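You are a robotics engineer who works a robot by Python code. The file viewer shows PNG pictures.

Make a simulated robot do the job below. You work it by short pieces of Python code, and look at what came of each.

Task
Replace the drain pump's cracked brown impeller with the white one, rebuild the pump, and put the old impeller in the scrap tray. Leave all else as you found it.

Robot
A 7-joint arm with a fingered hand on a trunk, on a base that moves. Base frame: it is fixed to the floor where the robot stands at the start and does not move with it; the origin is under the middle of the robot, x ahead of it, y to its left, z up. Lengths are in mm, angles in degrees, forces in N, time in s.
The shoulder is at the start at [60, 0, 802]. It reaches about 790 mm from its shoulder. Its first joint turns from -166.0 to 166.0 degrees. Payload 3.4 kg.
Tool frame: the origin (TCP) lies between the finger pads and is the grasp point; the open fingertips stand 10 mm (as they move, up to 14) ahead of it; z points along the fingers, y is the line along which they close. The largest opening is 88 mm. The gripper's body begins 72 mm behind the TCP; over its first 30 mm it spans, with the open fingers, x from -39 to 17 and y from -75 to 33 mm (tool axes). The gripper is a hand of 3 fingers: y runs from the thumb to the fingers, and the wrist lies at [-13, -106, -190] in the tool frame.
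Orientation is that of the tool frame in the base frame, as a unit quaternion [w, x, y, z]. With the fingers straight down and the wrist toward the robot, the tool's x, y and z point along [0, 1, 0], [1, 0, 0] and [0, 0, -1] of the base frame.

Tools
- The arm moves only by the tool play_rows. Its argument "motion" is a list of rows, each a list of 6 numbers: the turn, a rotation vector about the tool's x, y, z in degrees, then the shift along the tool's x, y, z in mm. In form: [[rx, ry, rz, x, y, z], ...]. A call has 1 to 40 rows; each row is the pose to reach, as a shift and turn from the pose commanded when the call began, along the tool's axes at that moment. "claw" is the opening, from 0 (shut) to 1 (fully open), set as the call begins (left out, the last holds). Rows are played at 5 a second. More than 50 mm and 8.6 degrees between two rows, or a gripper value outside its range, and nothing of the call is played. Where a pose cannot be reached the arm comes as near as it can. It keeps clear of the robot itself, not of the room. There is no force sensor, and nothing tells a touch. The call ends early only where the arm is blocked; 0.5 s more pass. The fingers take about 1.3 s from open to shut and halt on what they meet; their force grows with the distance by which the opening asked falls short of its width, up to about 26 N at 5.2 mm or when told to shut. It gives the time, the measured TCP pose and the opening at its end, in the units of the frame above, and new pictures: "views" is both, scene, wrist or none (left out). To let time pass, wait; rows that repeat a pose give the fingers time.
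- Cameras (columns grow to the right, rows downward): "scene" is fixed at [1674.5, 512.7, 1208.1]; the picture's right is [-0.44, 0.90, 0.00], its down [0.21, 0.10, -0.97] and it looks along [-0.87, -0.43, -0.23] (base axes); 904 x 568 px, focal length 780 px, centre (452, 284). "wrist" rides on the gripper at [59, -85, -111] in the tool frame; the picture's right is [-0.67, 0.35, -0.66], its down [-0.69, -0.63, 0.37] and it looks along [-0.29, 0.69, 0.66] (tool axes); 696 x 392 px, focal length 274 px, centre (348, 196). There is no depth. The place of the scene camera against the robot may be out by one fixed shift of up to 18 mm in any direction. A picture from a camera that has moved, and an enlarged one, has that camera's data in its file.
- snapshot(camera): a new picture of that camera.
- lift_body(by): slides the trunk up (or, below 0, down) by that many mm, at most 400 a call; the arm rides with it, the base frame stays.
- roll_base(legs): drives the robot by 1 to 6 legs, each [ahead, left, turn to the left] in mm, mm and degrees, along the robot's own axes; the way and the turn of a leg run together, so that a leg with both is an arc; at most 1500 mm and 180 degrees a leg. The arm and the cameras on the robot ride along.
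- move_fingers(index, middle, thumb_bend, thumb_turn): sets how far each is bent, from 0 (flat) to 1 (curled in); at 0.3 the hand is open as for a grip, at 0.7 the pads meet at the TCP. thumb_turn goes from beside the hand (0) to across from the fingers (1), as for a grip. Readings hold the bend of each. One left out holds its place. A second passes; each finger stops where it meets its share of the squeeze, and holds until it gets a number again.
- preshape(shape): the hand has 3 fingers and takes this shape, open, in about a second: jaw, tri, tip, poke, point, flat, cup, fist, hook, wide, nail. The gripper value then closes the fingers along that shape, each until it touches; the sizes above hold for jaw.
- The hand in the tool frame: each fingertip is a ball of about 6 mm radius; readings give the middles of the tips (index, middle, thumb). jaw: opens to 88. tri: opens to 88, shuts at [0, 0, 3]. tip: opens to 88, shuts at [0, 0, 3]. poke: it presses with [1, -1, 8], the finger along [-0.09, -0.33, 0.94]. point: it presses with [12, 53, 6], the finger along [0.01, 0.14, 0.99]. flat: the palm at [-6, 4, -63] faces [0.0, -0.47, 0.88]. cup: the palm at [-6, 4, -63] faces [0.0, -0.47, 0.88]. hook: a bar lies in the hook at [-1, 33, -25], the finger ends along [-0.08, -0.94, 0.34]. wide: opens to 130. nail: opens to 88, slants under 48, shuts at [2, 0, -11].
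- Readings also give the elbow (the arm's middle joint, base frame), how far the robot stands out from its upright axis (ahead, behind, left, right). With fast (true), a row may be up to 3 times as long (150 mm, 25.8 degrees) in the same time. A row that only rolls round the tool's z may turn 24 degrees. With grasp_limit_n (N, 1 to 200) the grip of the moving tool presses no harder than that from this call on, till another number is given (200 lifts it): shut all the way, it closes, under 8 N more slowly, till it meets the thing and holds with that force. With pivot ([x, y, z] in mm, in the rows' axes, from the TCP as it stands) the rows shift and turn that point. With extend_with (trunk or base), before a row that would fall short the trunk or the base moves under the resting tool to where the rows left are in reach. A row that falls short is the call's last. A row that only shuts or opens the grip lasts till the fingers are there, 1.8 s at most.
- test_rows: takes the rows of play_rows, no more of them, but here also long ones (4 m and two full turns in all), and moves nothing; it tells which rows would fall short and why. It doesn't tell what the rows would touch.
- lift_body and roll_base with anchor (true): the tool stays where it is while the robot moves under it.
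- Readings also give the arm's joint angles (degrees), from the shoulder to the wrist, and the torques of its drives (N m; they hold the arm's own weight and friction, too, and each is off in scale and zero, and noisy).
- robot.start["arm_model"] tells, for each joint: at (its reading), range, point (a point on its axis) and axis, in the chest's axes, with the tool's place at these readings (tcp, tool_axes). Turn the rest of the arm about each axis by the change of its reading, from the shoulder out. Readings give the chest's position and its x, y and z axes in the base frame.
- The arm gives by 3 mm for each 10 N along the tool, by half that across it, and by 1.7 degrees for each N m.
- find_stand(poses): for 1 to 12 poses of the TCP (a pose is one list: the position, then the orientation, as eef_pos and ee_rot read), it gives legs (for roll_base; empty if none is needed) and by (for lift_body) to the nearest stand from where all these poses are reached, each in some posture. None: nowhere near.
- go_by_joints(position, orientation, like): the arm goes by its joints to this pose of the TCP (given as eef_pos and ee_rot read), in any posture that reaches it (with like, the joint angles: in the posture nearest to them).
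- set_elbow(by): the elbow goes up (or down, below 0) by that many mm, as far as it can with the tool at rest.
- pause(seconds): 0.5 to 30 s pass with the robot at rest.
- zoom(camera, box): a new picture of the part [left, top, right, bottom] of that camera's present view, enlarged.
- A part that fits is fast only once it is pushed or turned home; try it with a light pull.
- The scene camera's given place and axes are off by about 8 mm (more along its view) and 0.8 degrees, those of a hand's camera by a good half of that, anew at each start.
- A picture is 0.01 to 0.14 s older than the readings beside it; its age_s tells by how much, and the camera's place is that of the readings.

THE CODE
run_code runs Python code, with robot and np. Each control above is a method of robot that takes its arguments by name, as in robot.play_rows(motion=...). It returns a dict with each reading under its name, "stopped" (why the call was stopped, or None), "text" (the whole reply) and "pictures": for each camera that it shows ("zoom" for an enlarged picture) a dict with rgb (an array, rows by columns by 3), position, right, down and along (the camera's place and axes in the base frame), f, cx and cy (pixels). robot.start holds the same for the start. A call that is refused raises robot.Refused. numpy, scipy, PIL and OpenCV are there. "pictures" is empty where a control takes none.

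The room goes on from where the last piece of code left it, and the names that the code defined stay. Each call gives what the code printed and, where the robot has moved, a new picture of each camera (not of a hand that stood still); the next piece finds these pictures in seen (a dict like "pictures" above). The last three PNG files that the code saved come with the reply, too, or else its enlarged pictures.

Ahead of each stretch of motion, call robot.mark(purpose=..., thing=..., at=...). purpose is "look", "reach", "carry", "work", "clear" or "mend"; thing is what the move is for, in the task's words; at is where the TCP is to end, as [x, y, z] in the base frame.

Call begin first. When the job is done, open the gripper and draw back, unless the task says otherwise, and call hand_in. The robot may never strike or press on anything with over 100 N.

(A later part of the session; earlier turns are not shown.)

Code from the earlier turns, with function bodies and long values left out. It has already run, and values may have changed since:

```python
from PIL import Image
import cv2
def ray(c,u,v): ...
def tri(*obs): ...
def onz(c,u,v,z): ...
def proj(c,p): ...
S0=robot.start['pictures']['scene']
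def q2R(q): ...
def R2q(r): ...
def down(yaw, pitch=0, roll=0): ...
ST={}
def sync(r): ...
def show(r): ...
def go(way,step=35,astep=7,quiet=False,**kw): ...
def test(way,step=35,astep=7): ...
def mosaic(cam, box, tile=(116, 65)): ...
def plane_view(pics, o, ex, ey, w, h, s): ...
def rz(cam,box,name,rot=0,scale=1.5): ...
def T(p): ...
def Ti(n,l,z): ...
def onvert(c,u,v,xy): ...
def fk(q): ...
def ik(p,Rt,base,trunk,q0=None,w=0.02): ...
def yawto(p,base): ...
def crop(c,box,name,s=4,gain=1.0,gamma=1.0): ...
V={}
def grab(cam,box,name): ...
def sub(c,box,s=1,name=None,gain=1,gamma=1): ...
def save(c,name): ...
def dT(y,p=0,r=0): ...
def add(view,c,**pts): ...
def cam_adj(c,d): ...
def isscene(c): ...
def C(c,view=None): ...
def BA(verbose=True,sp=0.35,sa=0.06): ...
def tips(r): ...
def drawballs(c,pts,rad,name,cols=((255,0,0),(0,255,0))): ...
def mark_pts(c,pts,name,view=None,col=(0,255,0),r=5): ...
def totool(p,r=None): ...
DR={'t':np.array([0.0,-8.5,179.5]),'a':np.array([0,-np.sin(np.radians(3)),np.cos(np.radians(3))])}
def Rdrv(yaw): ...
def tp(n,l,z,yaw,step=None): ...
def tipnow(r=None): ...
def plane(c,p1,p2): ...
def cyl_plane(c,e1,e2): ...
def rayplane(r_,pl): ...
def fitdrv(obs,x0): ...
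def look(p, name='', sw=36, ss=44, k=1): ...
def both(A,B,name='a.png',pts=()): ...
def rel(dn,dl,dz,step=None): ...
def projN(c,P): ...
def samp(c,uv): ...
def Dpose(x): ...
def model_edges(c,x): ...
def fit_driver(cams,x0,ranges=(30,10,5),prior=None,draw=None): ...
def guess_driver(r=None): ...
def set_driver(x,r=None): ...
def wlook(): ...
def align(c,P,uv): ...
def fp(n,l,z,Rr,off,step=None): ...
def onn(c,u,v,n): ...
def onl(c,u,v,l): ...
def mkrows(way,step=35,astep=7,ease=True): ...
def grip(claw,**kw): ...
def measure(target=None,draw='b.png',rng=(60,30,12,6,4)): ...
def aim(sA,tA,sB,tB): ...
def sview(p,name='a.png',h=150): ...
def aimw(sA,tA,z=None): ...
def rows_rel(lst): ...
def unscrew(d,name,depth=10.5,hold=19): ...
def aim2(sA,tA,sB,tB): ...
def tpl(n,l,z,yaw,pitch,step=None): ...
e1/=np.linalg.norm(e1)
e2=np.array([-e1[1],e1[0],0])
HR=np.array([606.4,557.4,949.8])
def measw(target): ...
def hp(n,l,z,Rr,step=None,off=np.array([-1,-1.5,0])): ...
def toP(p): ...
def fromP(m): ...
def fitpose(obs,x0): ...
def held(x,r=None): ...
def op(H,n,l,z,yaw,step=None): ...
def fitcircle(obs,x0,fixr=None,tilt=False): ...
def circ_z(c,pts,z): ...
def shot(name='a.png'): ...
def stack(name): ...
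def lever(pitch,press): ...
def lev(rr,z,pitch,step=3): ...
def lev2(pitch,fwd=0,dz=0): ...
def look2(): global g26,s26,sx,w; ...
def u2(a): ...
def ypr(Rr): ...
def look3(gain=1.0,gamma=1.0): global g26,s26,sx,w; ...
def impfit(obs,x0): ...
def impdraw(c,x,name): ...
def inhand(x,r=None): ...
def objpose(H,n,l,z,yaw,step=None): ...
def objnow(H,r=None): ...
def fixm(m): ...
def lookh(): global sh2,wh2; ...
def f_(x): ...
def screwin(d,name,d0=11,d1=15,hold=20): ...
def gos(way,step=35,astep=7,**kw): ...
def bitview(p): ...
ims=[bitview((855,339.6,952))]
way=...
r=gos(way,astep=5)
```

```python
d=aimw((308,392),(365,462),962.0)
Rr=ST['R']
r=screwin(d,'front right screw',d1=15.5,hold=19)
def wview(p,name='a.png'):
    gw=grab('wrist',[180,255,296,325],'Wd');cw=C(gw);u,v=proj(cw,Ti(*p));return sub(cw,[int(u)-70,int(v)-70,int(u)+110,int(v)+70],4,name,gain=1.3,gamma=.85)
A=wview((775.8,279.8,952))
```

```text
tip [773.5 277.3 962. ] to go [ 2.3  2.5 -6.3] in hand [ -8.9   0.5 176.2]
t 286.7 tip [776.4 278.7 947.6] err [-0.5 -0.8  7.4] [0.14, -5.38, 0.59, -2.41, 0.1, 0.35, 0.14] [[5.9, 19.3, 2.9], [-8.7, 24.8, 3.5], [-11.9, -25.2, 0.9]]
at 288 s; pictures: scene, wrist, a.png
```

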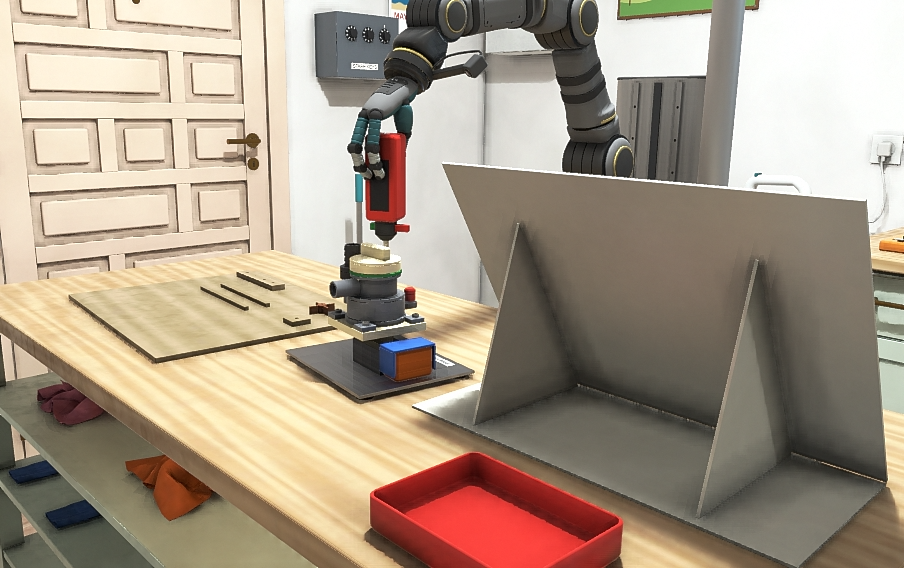

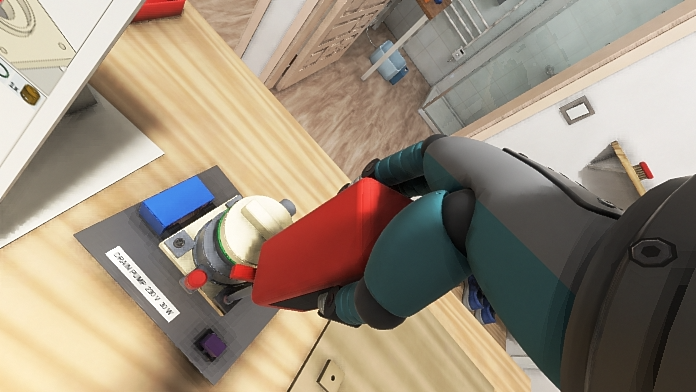

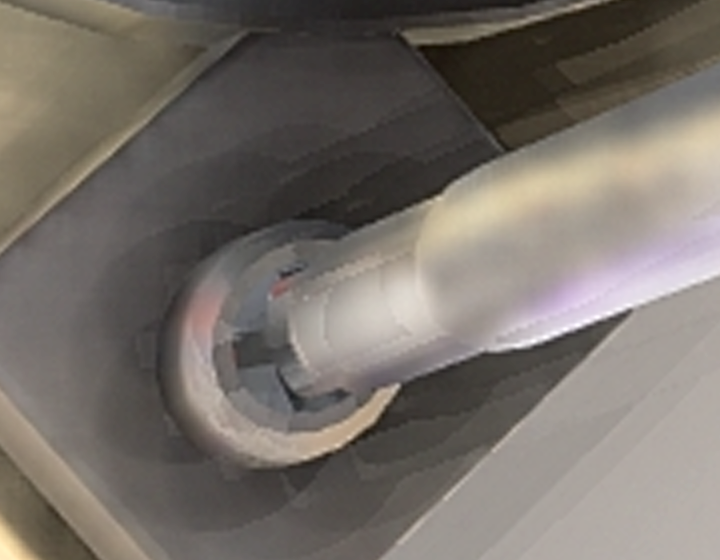

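```python
def wv(p):
    z=robot.zoom(camera='wrist',box=[180,260,296,325])['pictures']['zoom'];cw=C(z);u,v=proj(cw,Ti(*p));return sub(cw,[int(u)-50,int(v)-45,int(u)+60,int(v)+65],4,gain=1.3,gamma=.85)['rgb']
ims=[wv((775.8,279.8,952))]
for k in range(2):
    r=robot.pause(seconds=0.5);ST['last']=r;print(r['clock'],r['fingertips'],r['joint torques'],tipnow());ims.append(wv((775.8,279.8,952)))
Image.fromarray(np.hstack(ims)).save('a.png')
```

```text
290.6 [[6.6, 19.5, 3.2], [-8.2, 24.6, 2.7], [-8.8, -25.5, 2.0]] [-0.72, -5.54, 0.14, -2.62, -0.12, 0.39, 0.12] [776.3 280.5 947.7]
291.6 [[7.2, 19.7, 3.0], [-7.5, 26.2, 2.9], [-12.4, -25.4, 0.8]] [1.26, -5.91, -0.52, -2.69, -0.19, 0.19, 0.3] [775.7 279.1 945.9]
at 292 s; pictures: scene, wrist, a.png
```

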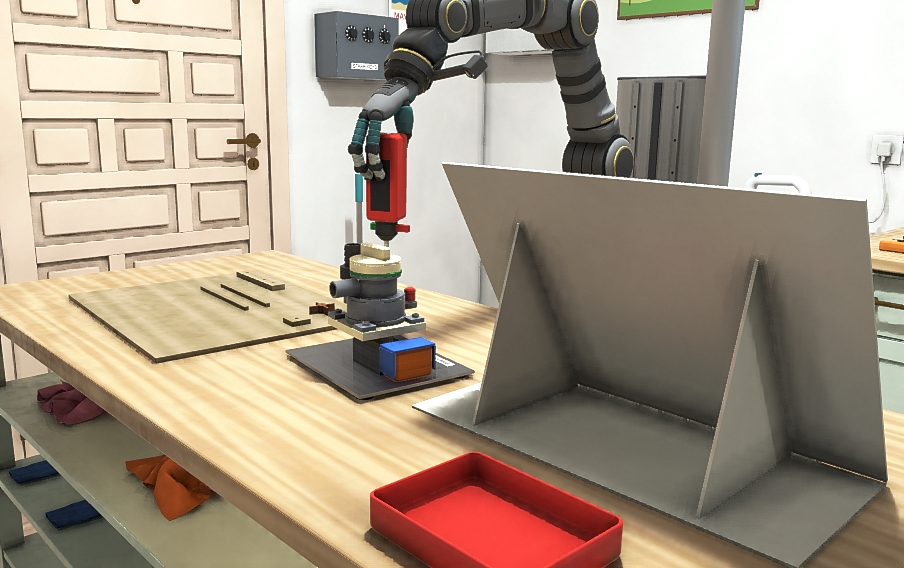

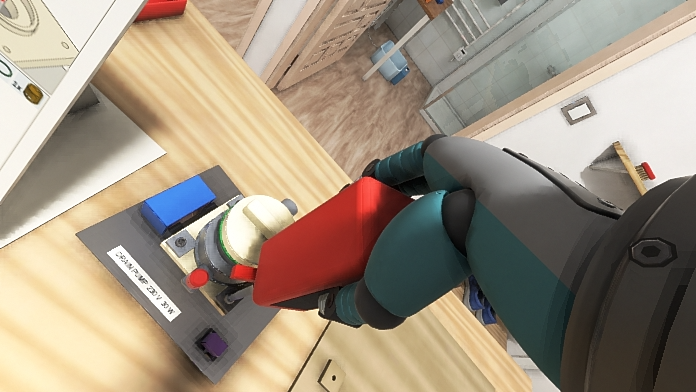

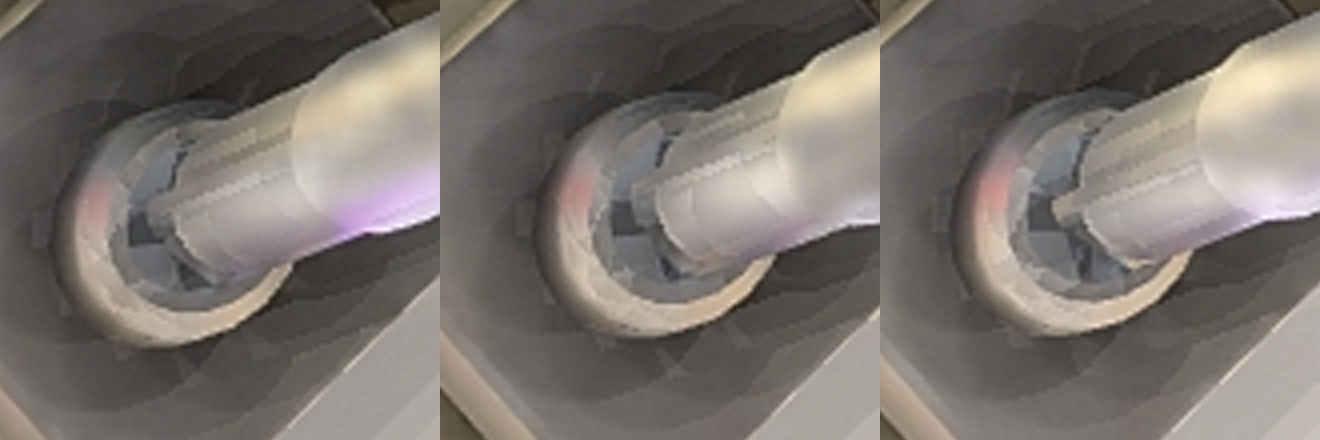

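```python
DR['t']=np.array([-9,0.5,174.5])
robot.mark(purpose='carry',thing='power driver',at=[float(a) for a in tp(785.2,349.1,960,10)[0]])
way=[rel(0,0,22,14),tp(772,286,985,5,22),tp(766,315,994,7,25),tp(780,345,983,9,22),tp(785,349.3,961,10,15)]
r=gos(way,astep=5)
if r: print(r['fingertips'],tipnow());x=measure((785.2,349.1,952))
```

```text
{'stopped': None, 'clock': 294.8, 'eef_pos': [857.3, 63.6, 1136.7], 'ee_rot': [-0.008, 0.764, 0.645, 0.009], 'width': 30.0, 'bend': [0.58, 0.53, 0.6, 1.0], 'joint angles': [-9.6, 23.2, 4.9, 74.6, -3.7, 45.4, 5.1], 'joint torques': [0.01, -12.87, 0.97, -7.24, 0.11, -0.91, 0.02], 'robot x, y, heading': [251.4, 139.5, -20.4], 'trunk travel left (down, up)': [-583.0, 7.0], 'elbow': [440.4, 95.8, 1334.7]}
err [-0.6 -1.3  1. ] [ 0.1 -0.1  0.3]
[[6.4, 20.1, 3.0], [-7.5, 25.0, 3.5], [-11.6, -25.0, 1.7]] [785.1 348.3 962. ]
driver fit: tip [786.6 345.  963.6] lean [-0.7  1.7] yaw 29.1 n 97 inl 88
in hand [-12.5   1.4 172.9] [-3.2  0.5 57.2] 18.7
at 295 s; pictures: scene, wrist, a.png
```

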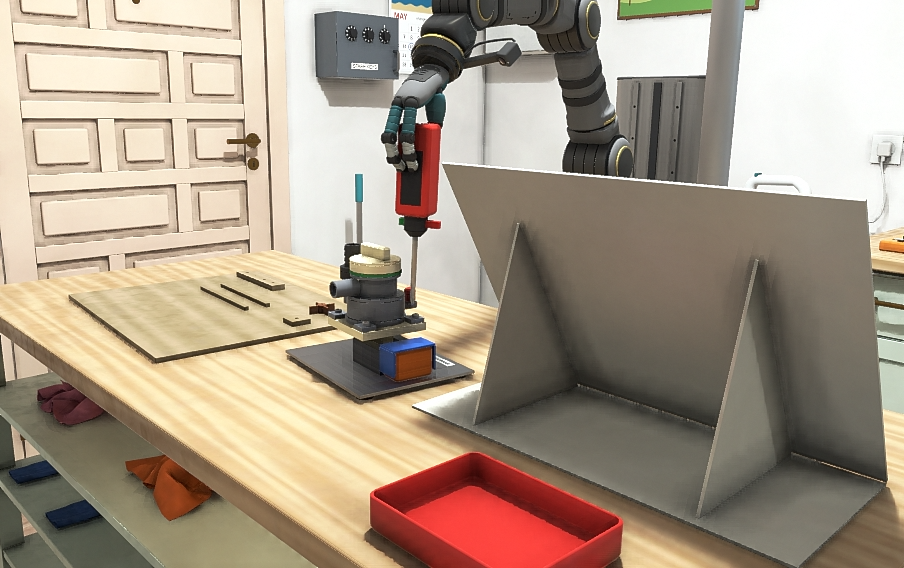

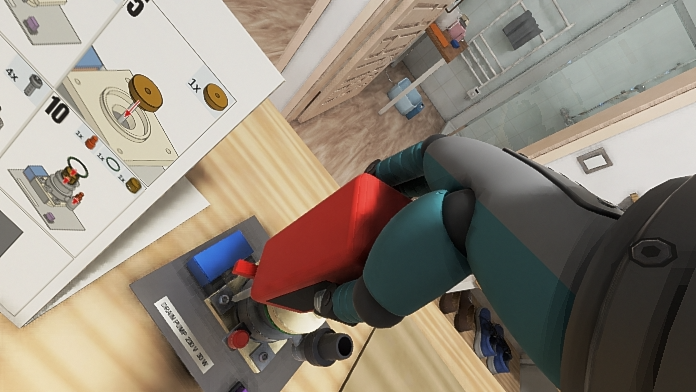

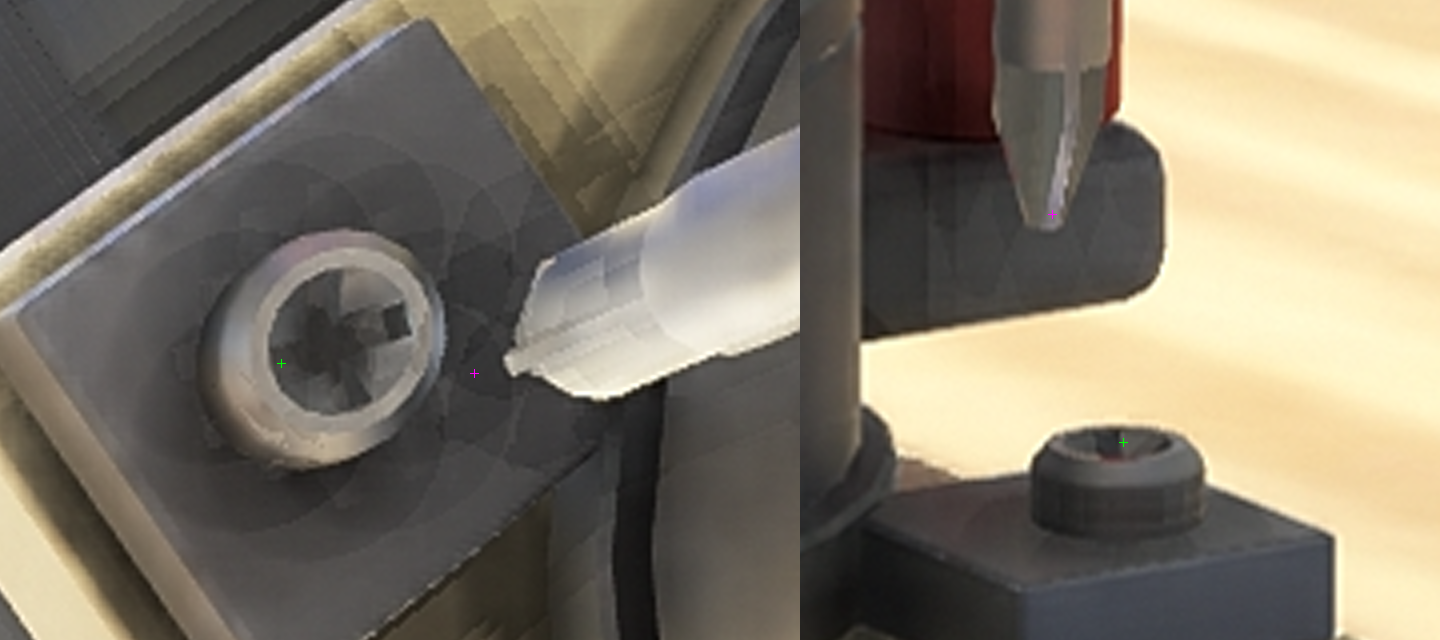

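```python
d=aim2((342,340),(530,352),(1118,443),(1044,229));print(d)
r=screwin(d,'front left screw',d0=11.5,d1=13,hold=10)
ims=[wv((785.2,349.1,952))]
r=robot.pause(seconds=0.5);ST['last']=r;print(r['clock'],r['fingertips'],r['joint torques'],tipnow());ims.append(wv((785.2,349.1,952)))
Image.fromarray(np.hstack(ims)).save('a.png')
B=sview((785.2,349.1,952),'b.png',h=110)
```

```text
tip [786.7 344.9 962.8] rel [ 1.5 -4.2 10.8] [0.0, 0.0] in hand [-12.6   1.4 173.6]
[ -1.5   4.2 -10.8]
t 298.5 tip [787.3 351.  947.3] err [0.9 1.8 8.1] [0.43, -4.41, -0.1, -1.63, -0.08, 0.72, 0.14] [[7.4, 19.3, 2.7], [-8.1, 25.7, 4.5], [-13.5, -24.1, -0.9]]
299.6 [[7.4, 19.3, 2.7], [-8.1, 25.7, 4.5], [-14.5, -23.7, -0.1]] [-0.56, -4.1, 0.11, -1.13, -0.11, 0.86, 0.03] [787.7 351.9 947.5]
at 301 s; pictures: scene, wrist, a.png, b.png
```

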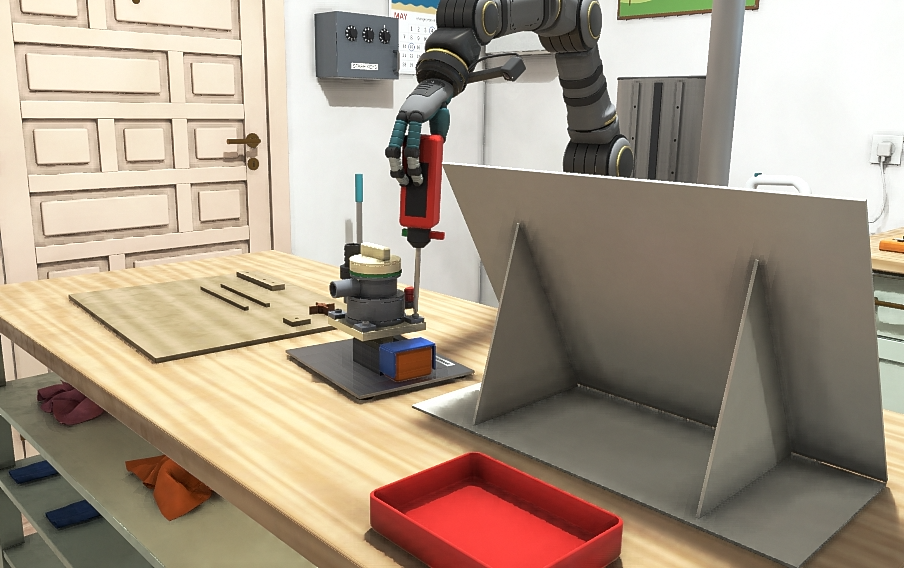

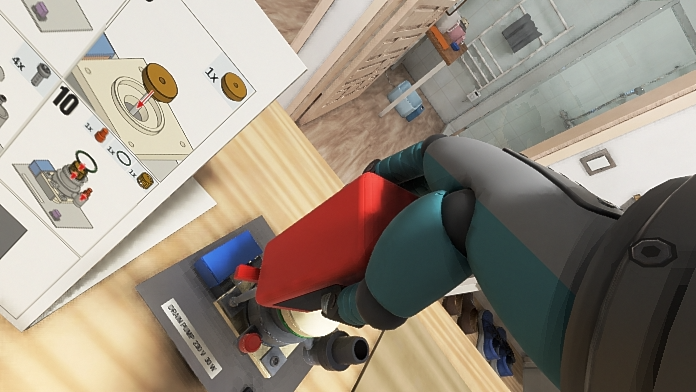

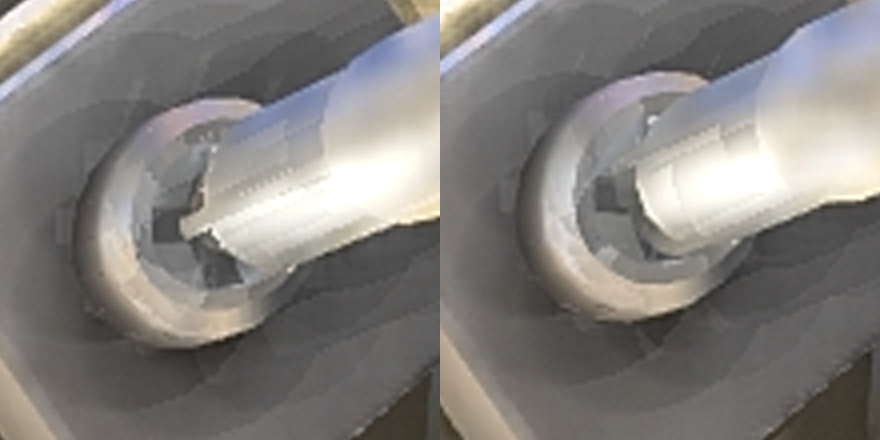

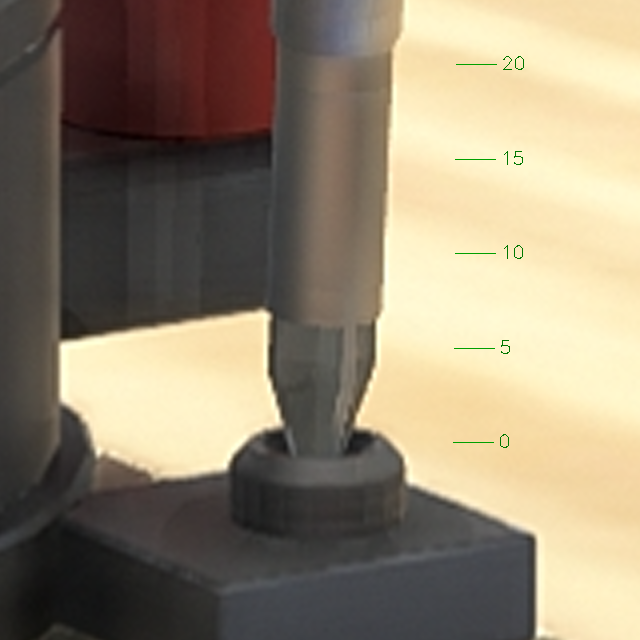

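```python
DR['t']=np.array([-14.5,0,172.])
robot.mark(purpose='carry',thing='power driver',at=[float(a) for a in tp(606.4,557.4,885.5,68)[0]])
r=go([rel(0,0,22,14),rel(-4,4,42,20)]);print(r['fingertips'],tipnow())
x=measure(tuple(tipnow()))
gw=grab('wrist',[190,270,306,392],'Wt');wt=sub(gw,[0,0,696,732],1.5,'b.png',gain=1.3,gamma=.85)
gg=grab('scene',[345,95,495,189],'Sg');sub(gg,[150,0,700,564],1.6,'c.png')
```

```text
{'stopped': None, 'clock': 302.4, 'eef_pos': [856.1, 75.3, 1155.5], 'ee_rot': [-0.007, 0.765, 0.644, 0.009], 'width': 29.8, 'bend': [0.58, 0.52, 0.6, 1.0], 'joint angles': [-11.1, 22.3, 4.9, 72.5, -4.5, 48.3, 6.8], 'joint torques': [-0.12, -12.02, 0.65, -7.36, 0.02, -0.86, 0.06], 'robot x, y, heading': [251.4, 139.5, -20.4], 'trunk travel left (down, up)': [-583.0, 7.0], 'elbow': [438.2, 103.1, 1336.9]}
err [1.1 2.1 0.4] [-0.1 -0.1 -0.2]
[[7.4, 19.3, 2.7], [-8.5, 25.9, 3.7], [-14.7, -24.0, -0.4]] [780.7 353.2 983.2]
driver fit: tip [782.3 346.5 983.7] lean [-1.9  3.7] yaw 32.5 n 93 inl 78
in hand [-21.3   0.4 171.3] [-5.3  1.2 57. ] 22.3
at 302 s; pictures: scene, wrist, a.png, b.png, c.png
```

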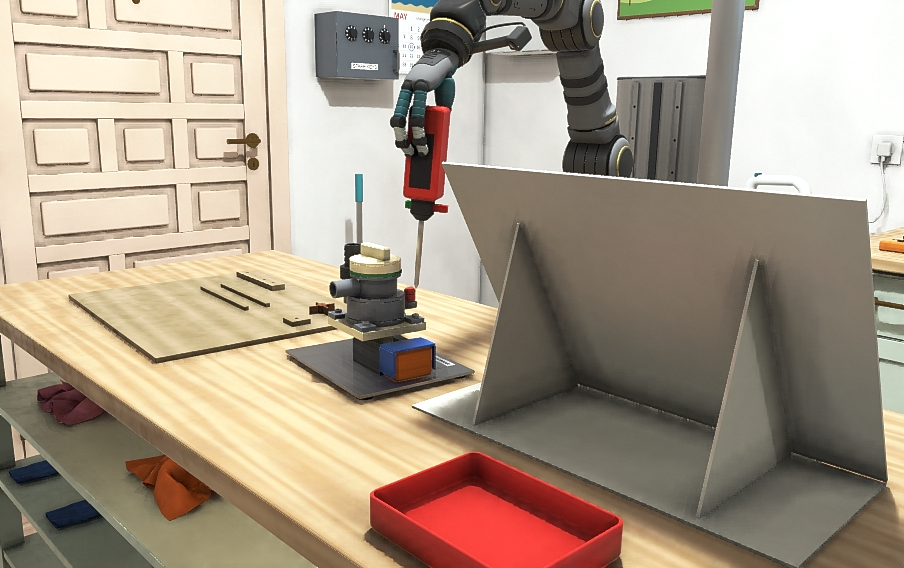

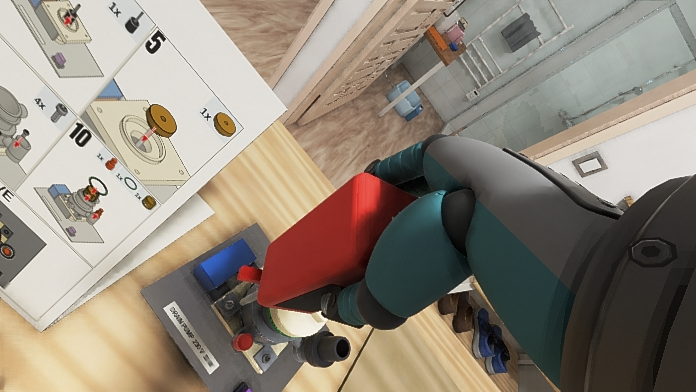

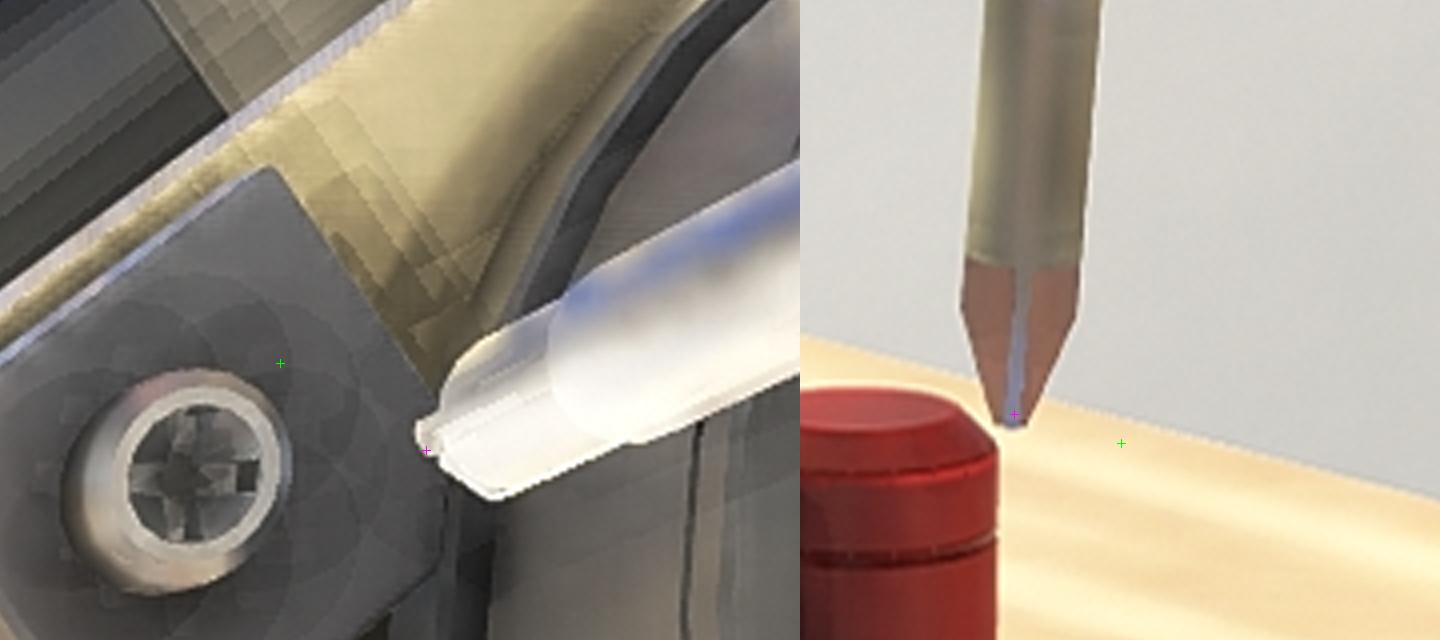

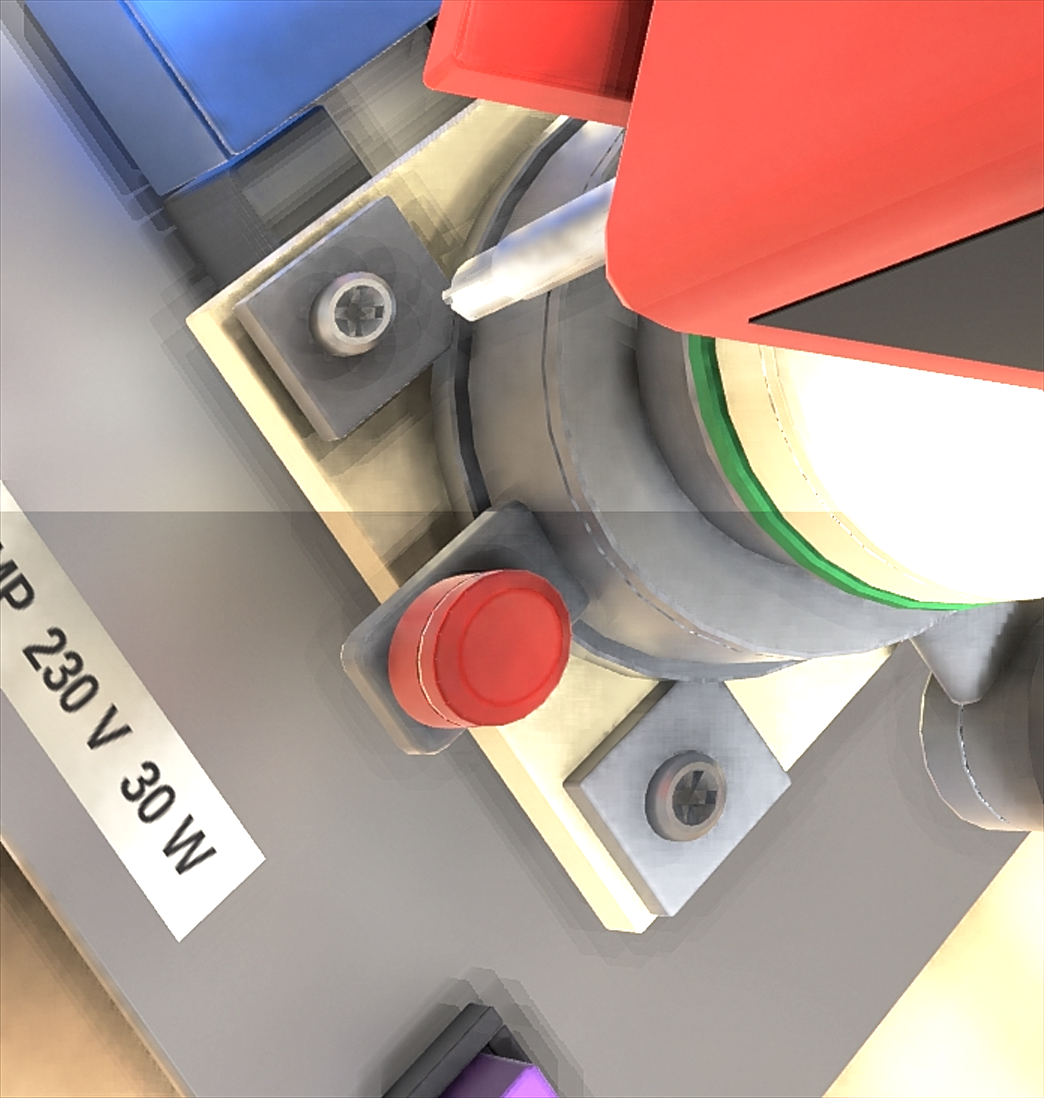

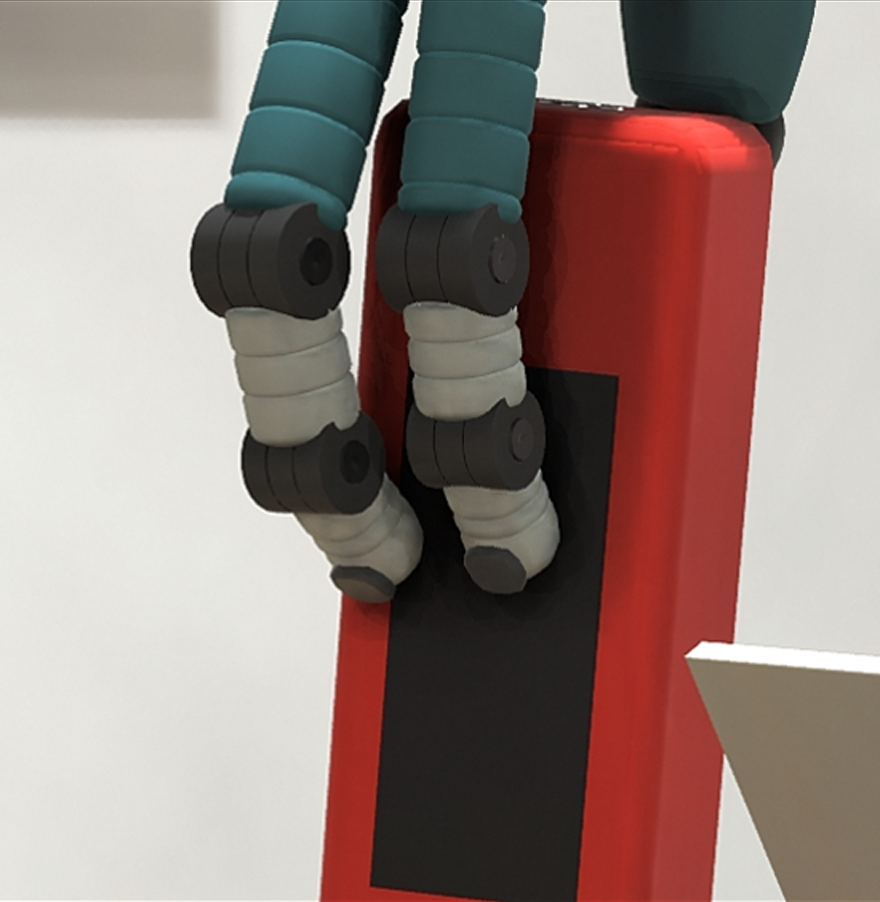

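```python
def rect(c,m,half=8,px=18):
    c=C(c);n_=int(2*half*px);g=(np.arange(n_)+.5)/px-half
    X,Y=np.meshgrid(g,g)
    P=np.array(fromP(m))[None,None,:]+(-Y)[...,None]*Ti(*e1)+(-X)[...,None]*Ti(*e2)
    q=P-c['position'];ww=q@c['along'];u=c['cx']+c['f']*(q@c['right'])/ww-.5;v=c['cy']+c['f']*(q@c['down'])/ww-.5
    im=cv2.remap(np.ascontiguousarray(c['rgb']),u.astype(np.float32),v.astype(np.float32),cv2.INTER_CUBIC)
    return (np.clip(im/255*1.5,0,1)**.8*255).astype(np.uint8)
rows_=[]
for k in ['W4','W5','W6','Wt']:
    rows_.append(np.hstack([rect(V[k],(a,b,10)) for a,b in [(-35,35),(-35,-35),(35,35),(35,-35)]]))
Image.fromarray(np.vstack(rows_)).save('a.png')
sh=grab('scene',[300,250,450,345],'Sh');ims=[]
for k in ['S','Sh']:
    c=C(V[k]);row=[]
    for a,b in [(35,-35),(35,35),(-35,35)]:
        u,v=proj(c,fromP((a,b,9)));row.append(sub(V[k],[int(u)-40,int(v)-25,int(u)+40,int(v)+40],6,gain=1.4,gamma=.8)['rgb'])
    ims.append(np.hstack(row))
Image.fromarray(np.vstack(ims)).save('b.png')
```

```text
at 302 s; pictures: a.png, b.png
```

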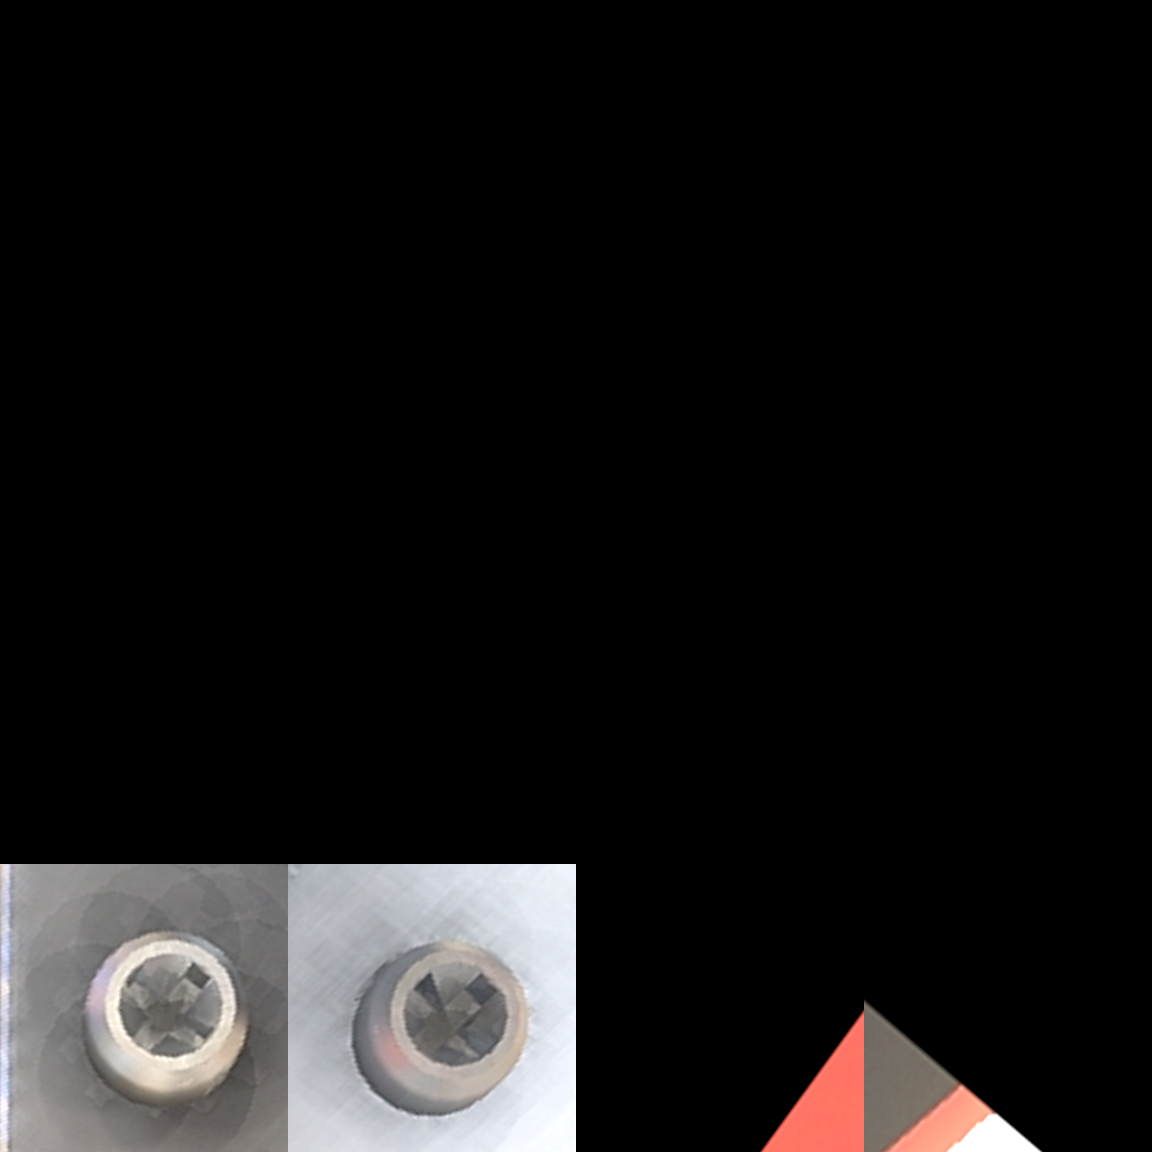

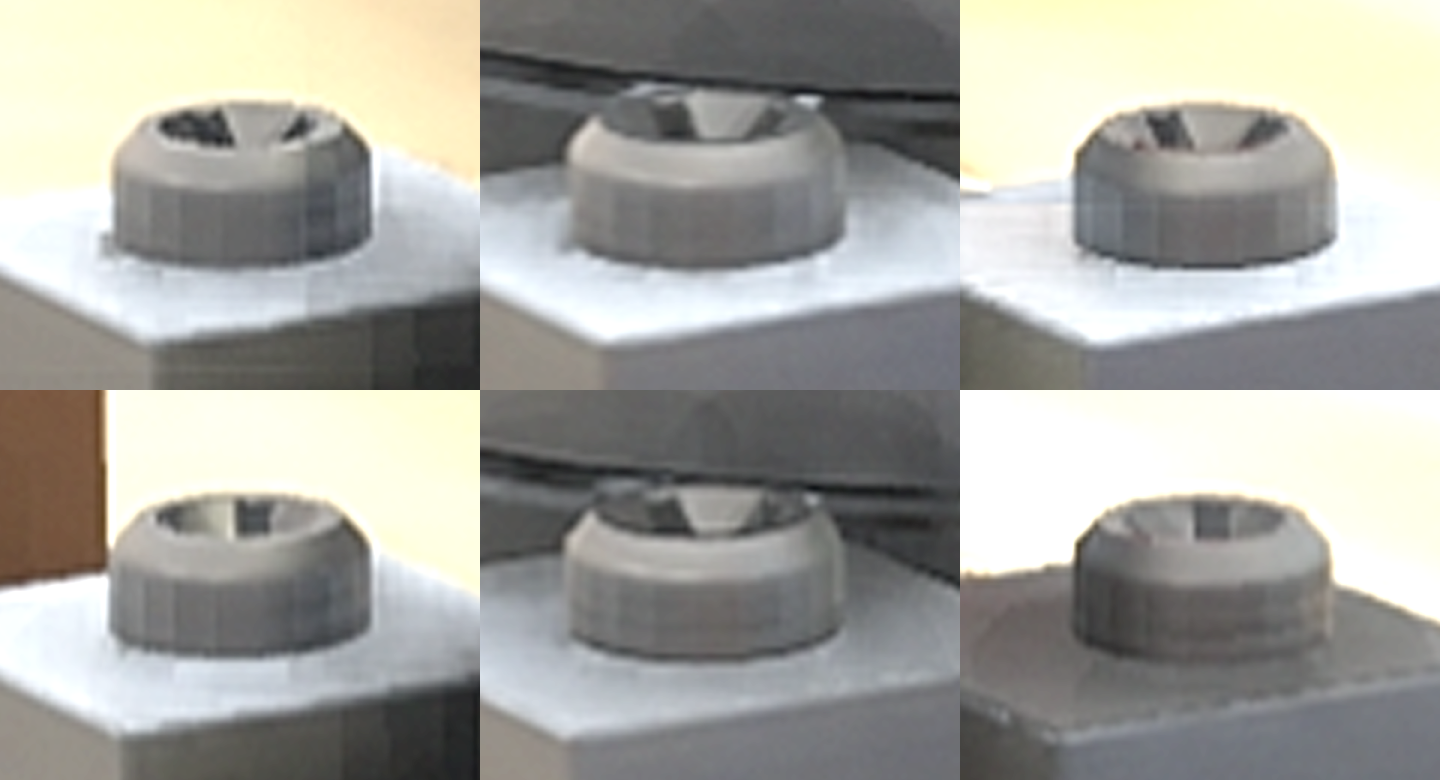

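```python
DR['t']=np.array([-21.3,0.4,172.0])
way=[tp(755,385,1005,20,30),tp(690,455,1012,38,38),tp(632,530,1000,58,35),tp(608,555,982,65,25),tp(606.4,557.4,962,66,15)]
r=gos(way,astep=6)
if r: print(r['fingertips'],tipnow());measw(HR)
gw=grab('wrist',[180,160,420,345],'Wb');wb=sub(gw,[0,0,1440,1110],0.8,'b.png',gain=1.2,gamma=.85)
```

```text
{'stopped': None, 'clock': 305.2, 'eef_pos': [760.5, 326.1, 1134.8], 'ee_rot': [-0.047, 0.374, 0.926, 0.005], 'width': 29.0, 'bend': [0.59, 0.51, 0.6, 1.0], 'joint angles': [-13.9, 18.2, 27.1, 83.9, 15.3, 50.8, -33.4], 'joint torques': [-0.09, -10.45, 1.45, -7.12, 0.46, -0.64, 0.06], 'robot x, y, heading': [251.4, 139.5, -20.4], 'trunk travel left (down, up)': [-583.0, 7.0], 'elbow': [420.4, 122.7, 1347.4]}
err [ 1.6  3.8 -0.4] [-0.3  0.1  0. ]
[[7.4, 19.3, 2.7], [-7.9, 26.3, 3.2], [-16.0, -23.6, -0.1]] [606.6 560.5 961.6]
at 305 s; pictures: scene, wrist, a.png, b.png
```

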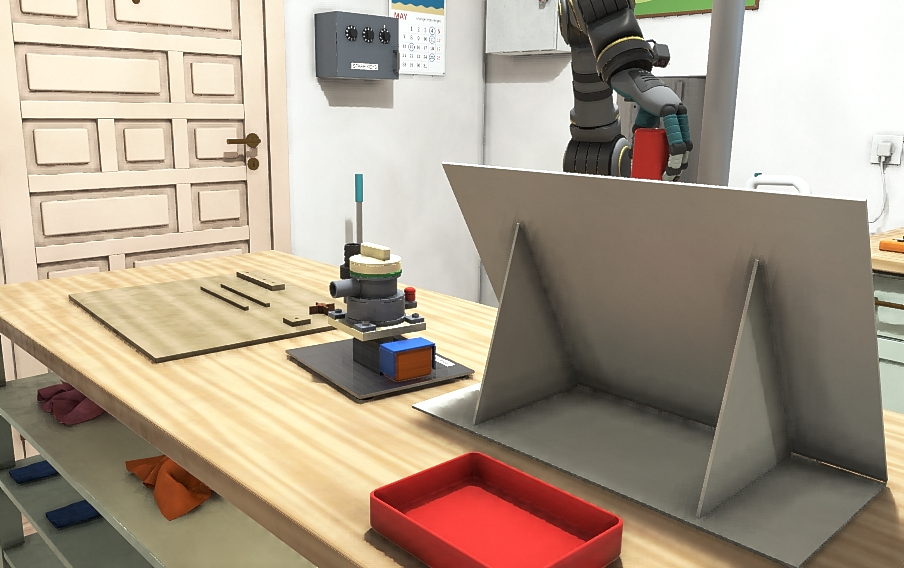

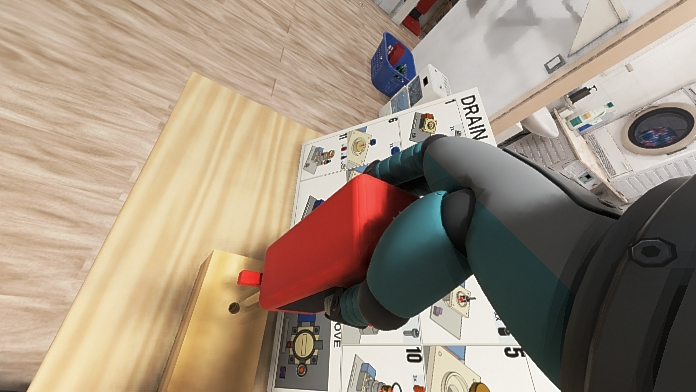

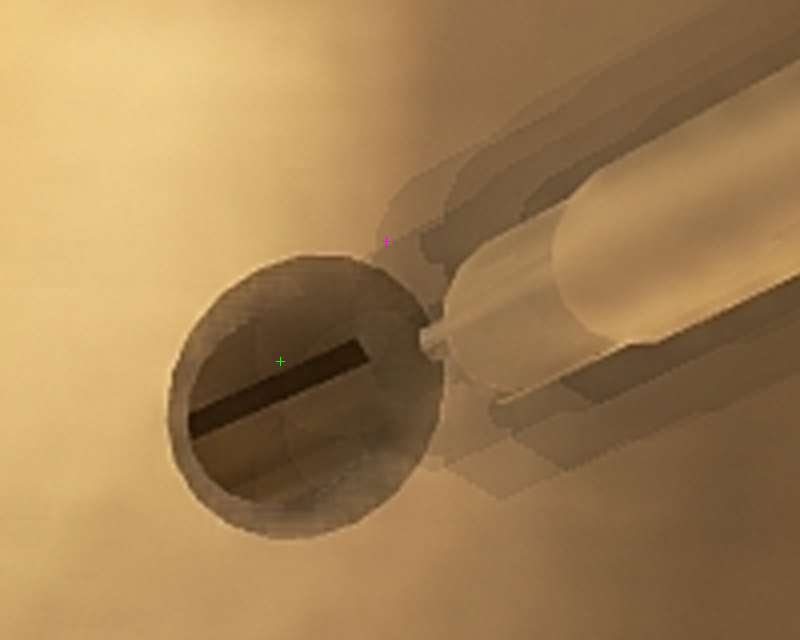

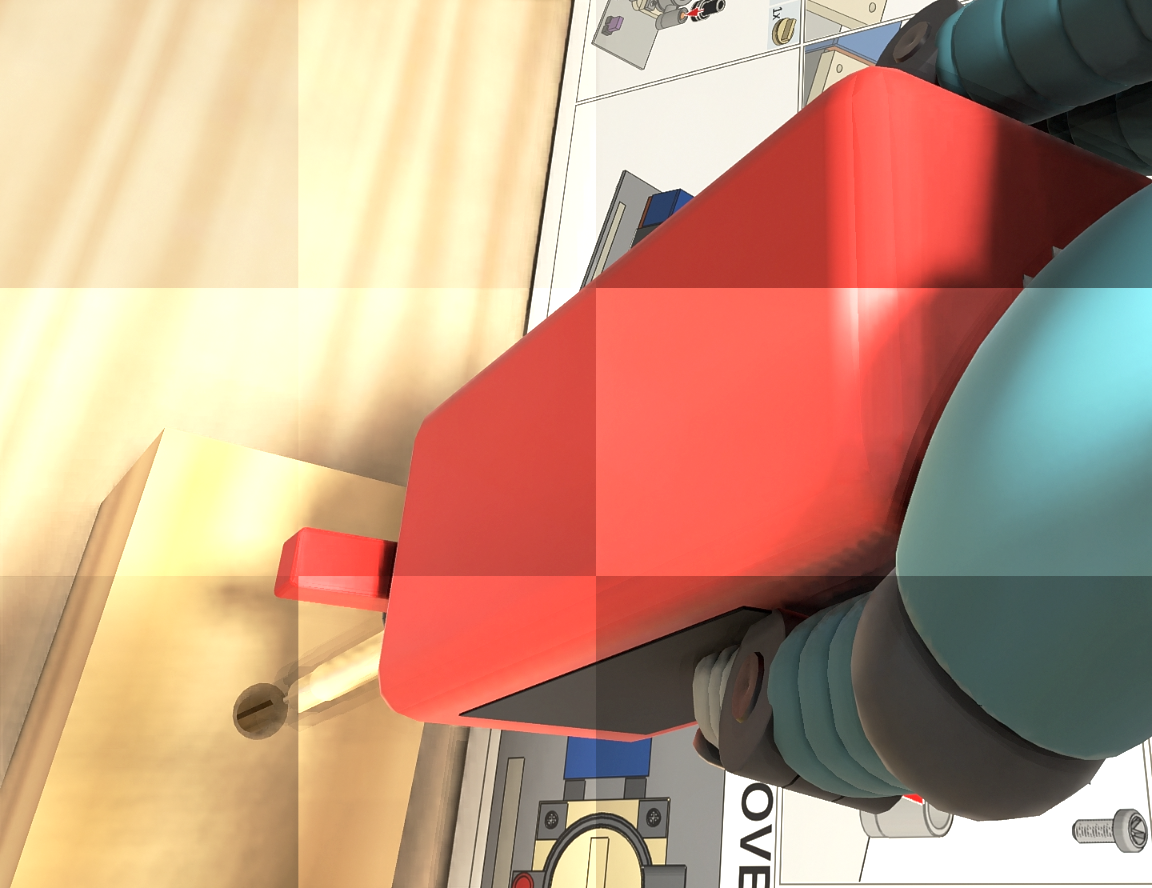

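```python
t_old=DR['t'].copy()
d=aimw((305,397),(440,335),961.6)
DR['a']=DR['a']+(DR['t']-t_old)*[1,1,0]/172*0.8;print(DR['a']*57.3)
tn=tipnow();tgt=tn+d
way=[tp(tgt[0],tgt[1],954,66,6),tp(tgt[0],tgt[1],940,66,10),tp(tgt[0],tgt[1],900,66,20),tp(tgt[0],tgt[1],885.3,66,8)]
r=gos(way,astep=4);print(tipnow(),r['fingertips'])
gw=grab('wrist',[180,160,420,345],'Wb');wb=sub(gw,[0,0,1440,1110],0.8,'b.png',gain=1.2,gamma=.85)
```

```text
tip [608.2 558.5 961.6] to go [ -1.8  -1.1 -11.8] in hand [-23.6  -0.8 171.8]
[-5.9  0.9 57. ]
{'stopped': None, 'clock': 307.1, 'eef_pos': [758.8, 322.7, 1058.8], 'ee_rot': [-0.05, 0.378, 0.924, 0.013], 'width': 29.1, 'bend': [0.59, 0.51, 0.6, 1.0], 'joint angles': [-11.5, 21.2, 28.4, 95.0, 19.3, 38.0, -40.5], 'joint torques': [0.19, -10.2, 2.01, -6.26, 0.38, -0.45, 0.01], 'robot x, y, heading': [251.4, 139.5, -20.4], 'trunk travel left (down, up)': [-583.0, 7.0], 'elbow': [430.1, 117.5, 1341.5]}
err [ 0.1 -0.1  0.2] [ 0.  -0.1 -0.5]
[606.8 557.5 885.5] [[7.4, 19.3, 2.7], [-7.9, 26.3, 3.2], [-16.0, -23.6, -0.1]]
at 307 s; pictures: scene, wrist, b.png
```

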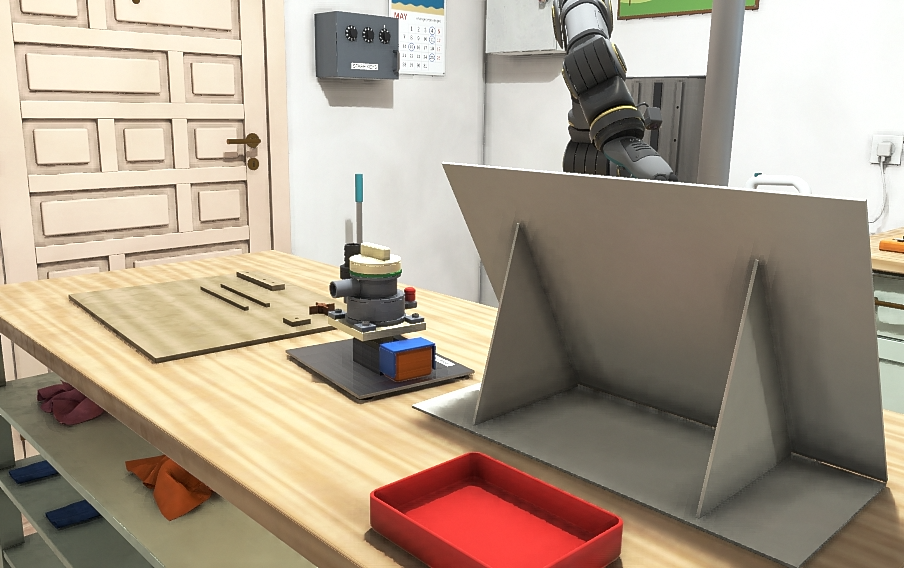

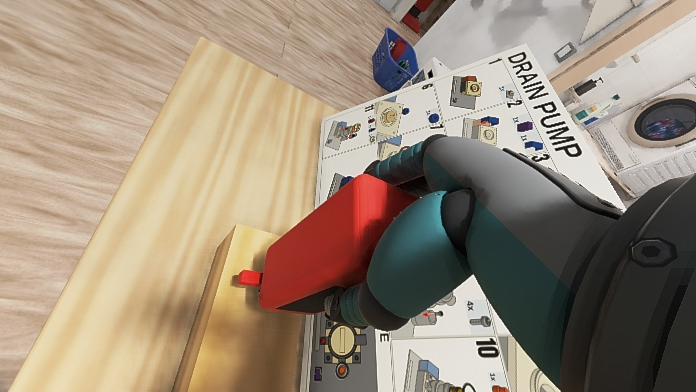

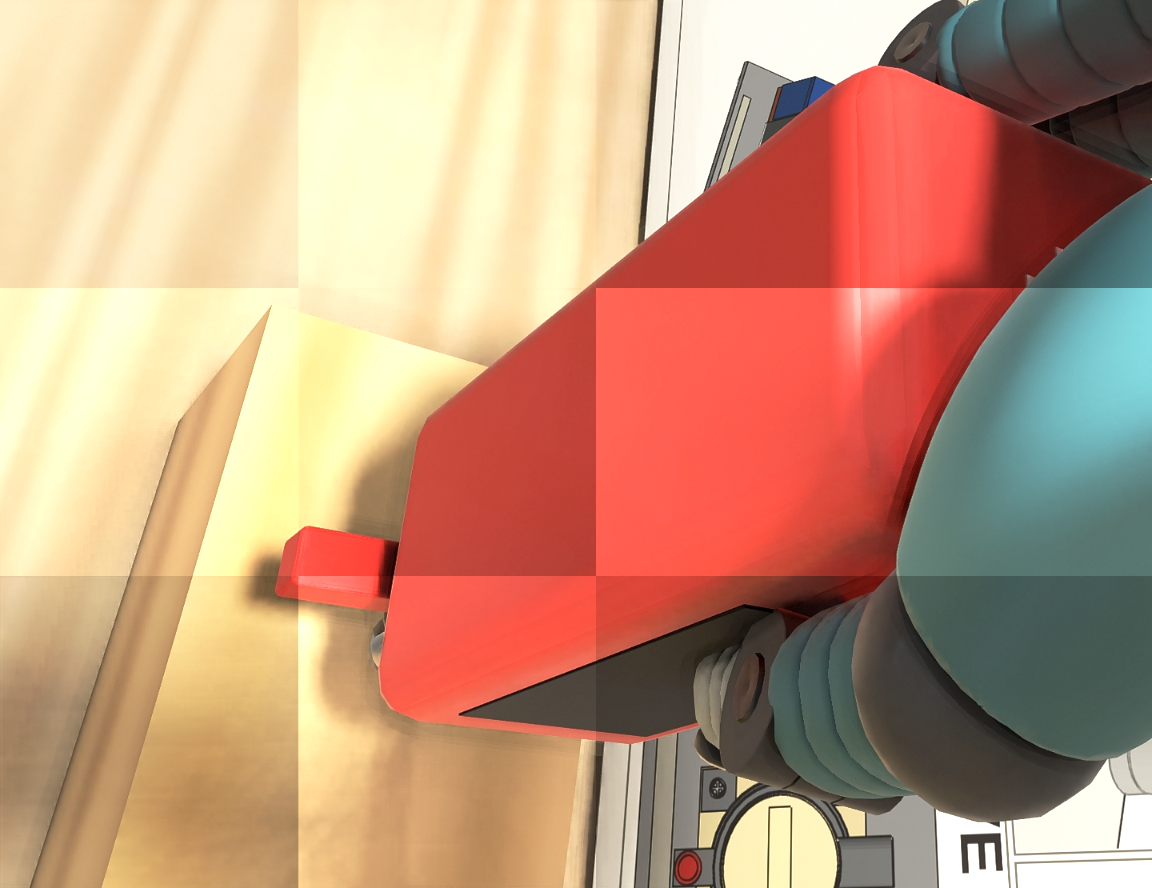

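```python
robot.mark(purpose='clear',thing='power driver',at=[float(a) for a in ST['p']+[0,0,75]])
r=grip(0.9)
r=go([rel(0,0,30,20),rel(0,0,78,30)],quiet=True);print(r['fingertips'],T(r['eef_pos']))
gF=grab('wrist',[0,0,560,250],'WF');wF=sub(gF,[0,0,3360,1500],0.5,'a.png',gain=1.0,gamma=.9)
gw=grab('wrist',[150,200,380,392],'Wb');wb=sub(gw,[0,0,1380,1152],0.8,'b.png',gain=1.1,gamma=.9)
```

```text
grip 77.3 [0.34, 0.34, 0.35, 0.98] [[4.7, 45.1, 2.7], [-9.3, 45.5, 2.6], [-1.3, -47.4, 2.2]] None
[[4.7, 45.1, 2.7], [-9.3, 45.5, 2.6], [0.3, -46.2, 2.1]] [ 602.9  560.4 1136.2]
at 311 s; pictures: scene, wrist, a.png, b.png
```

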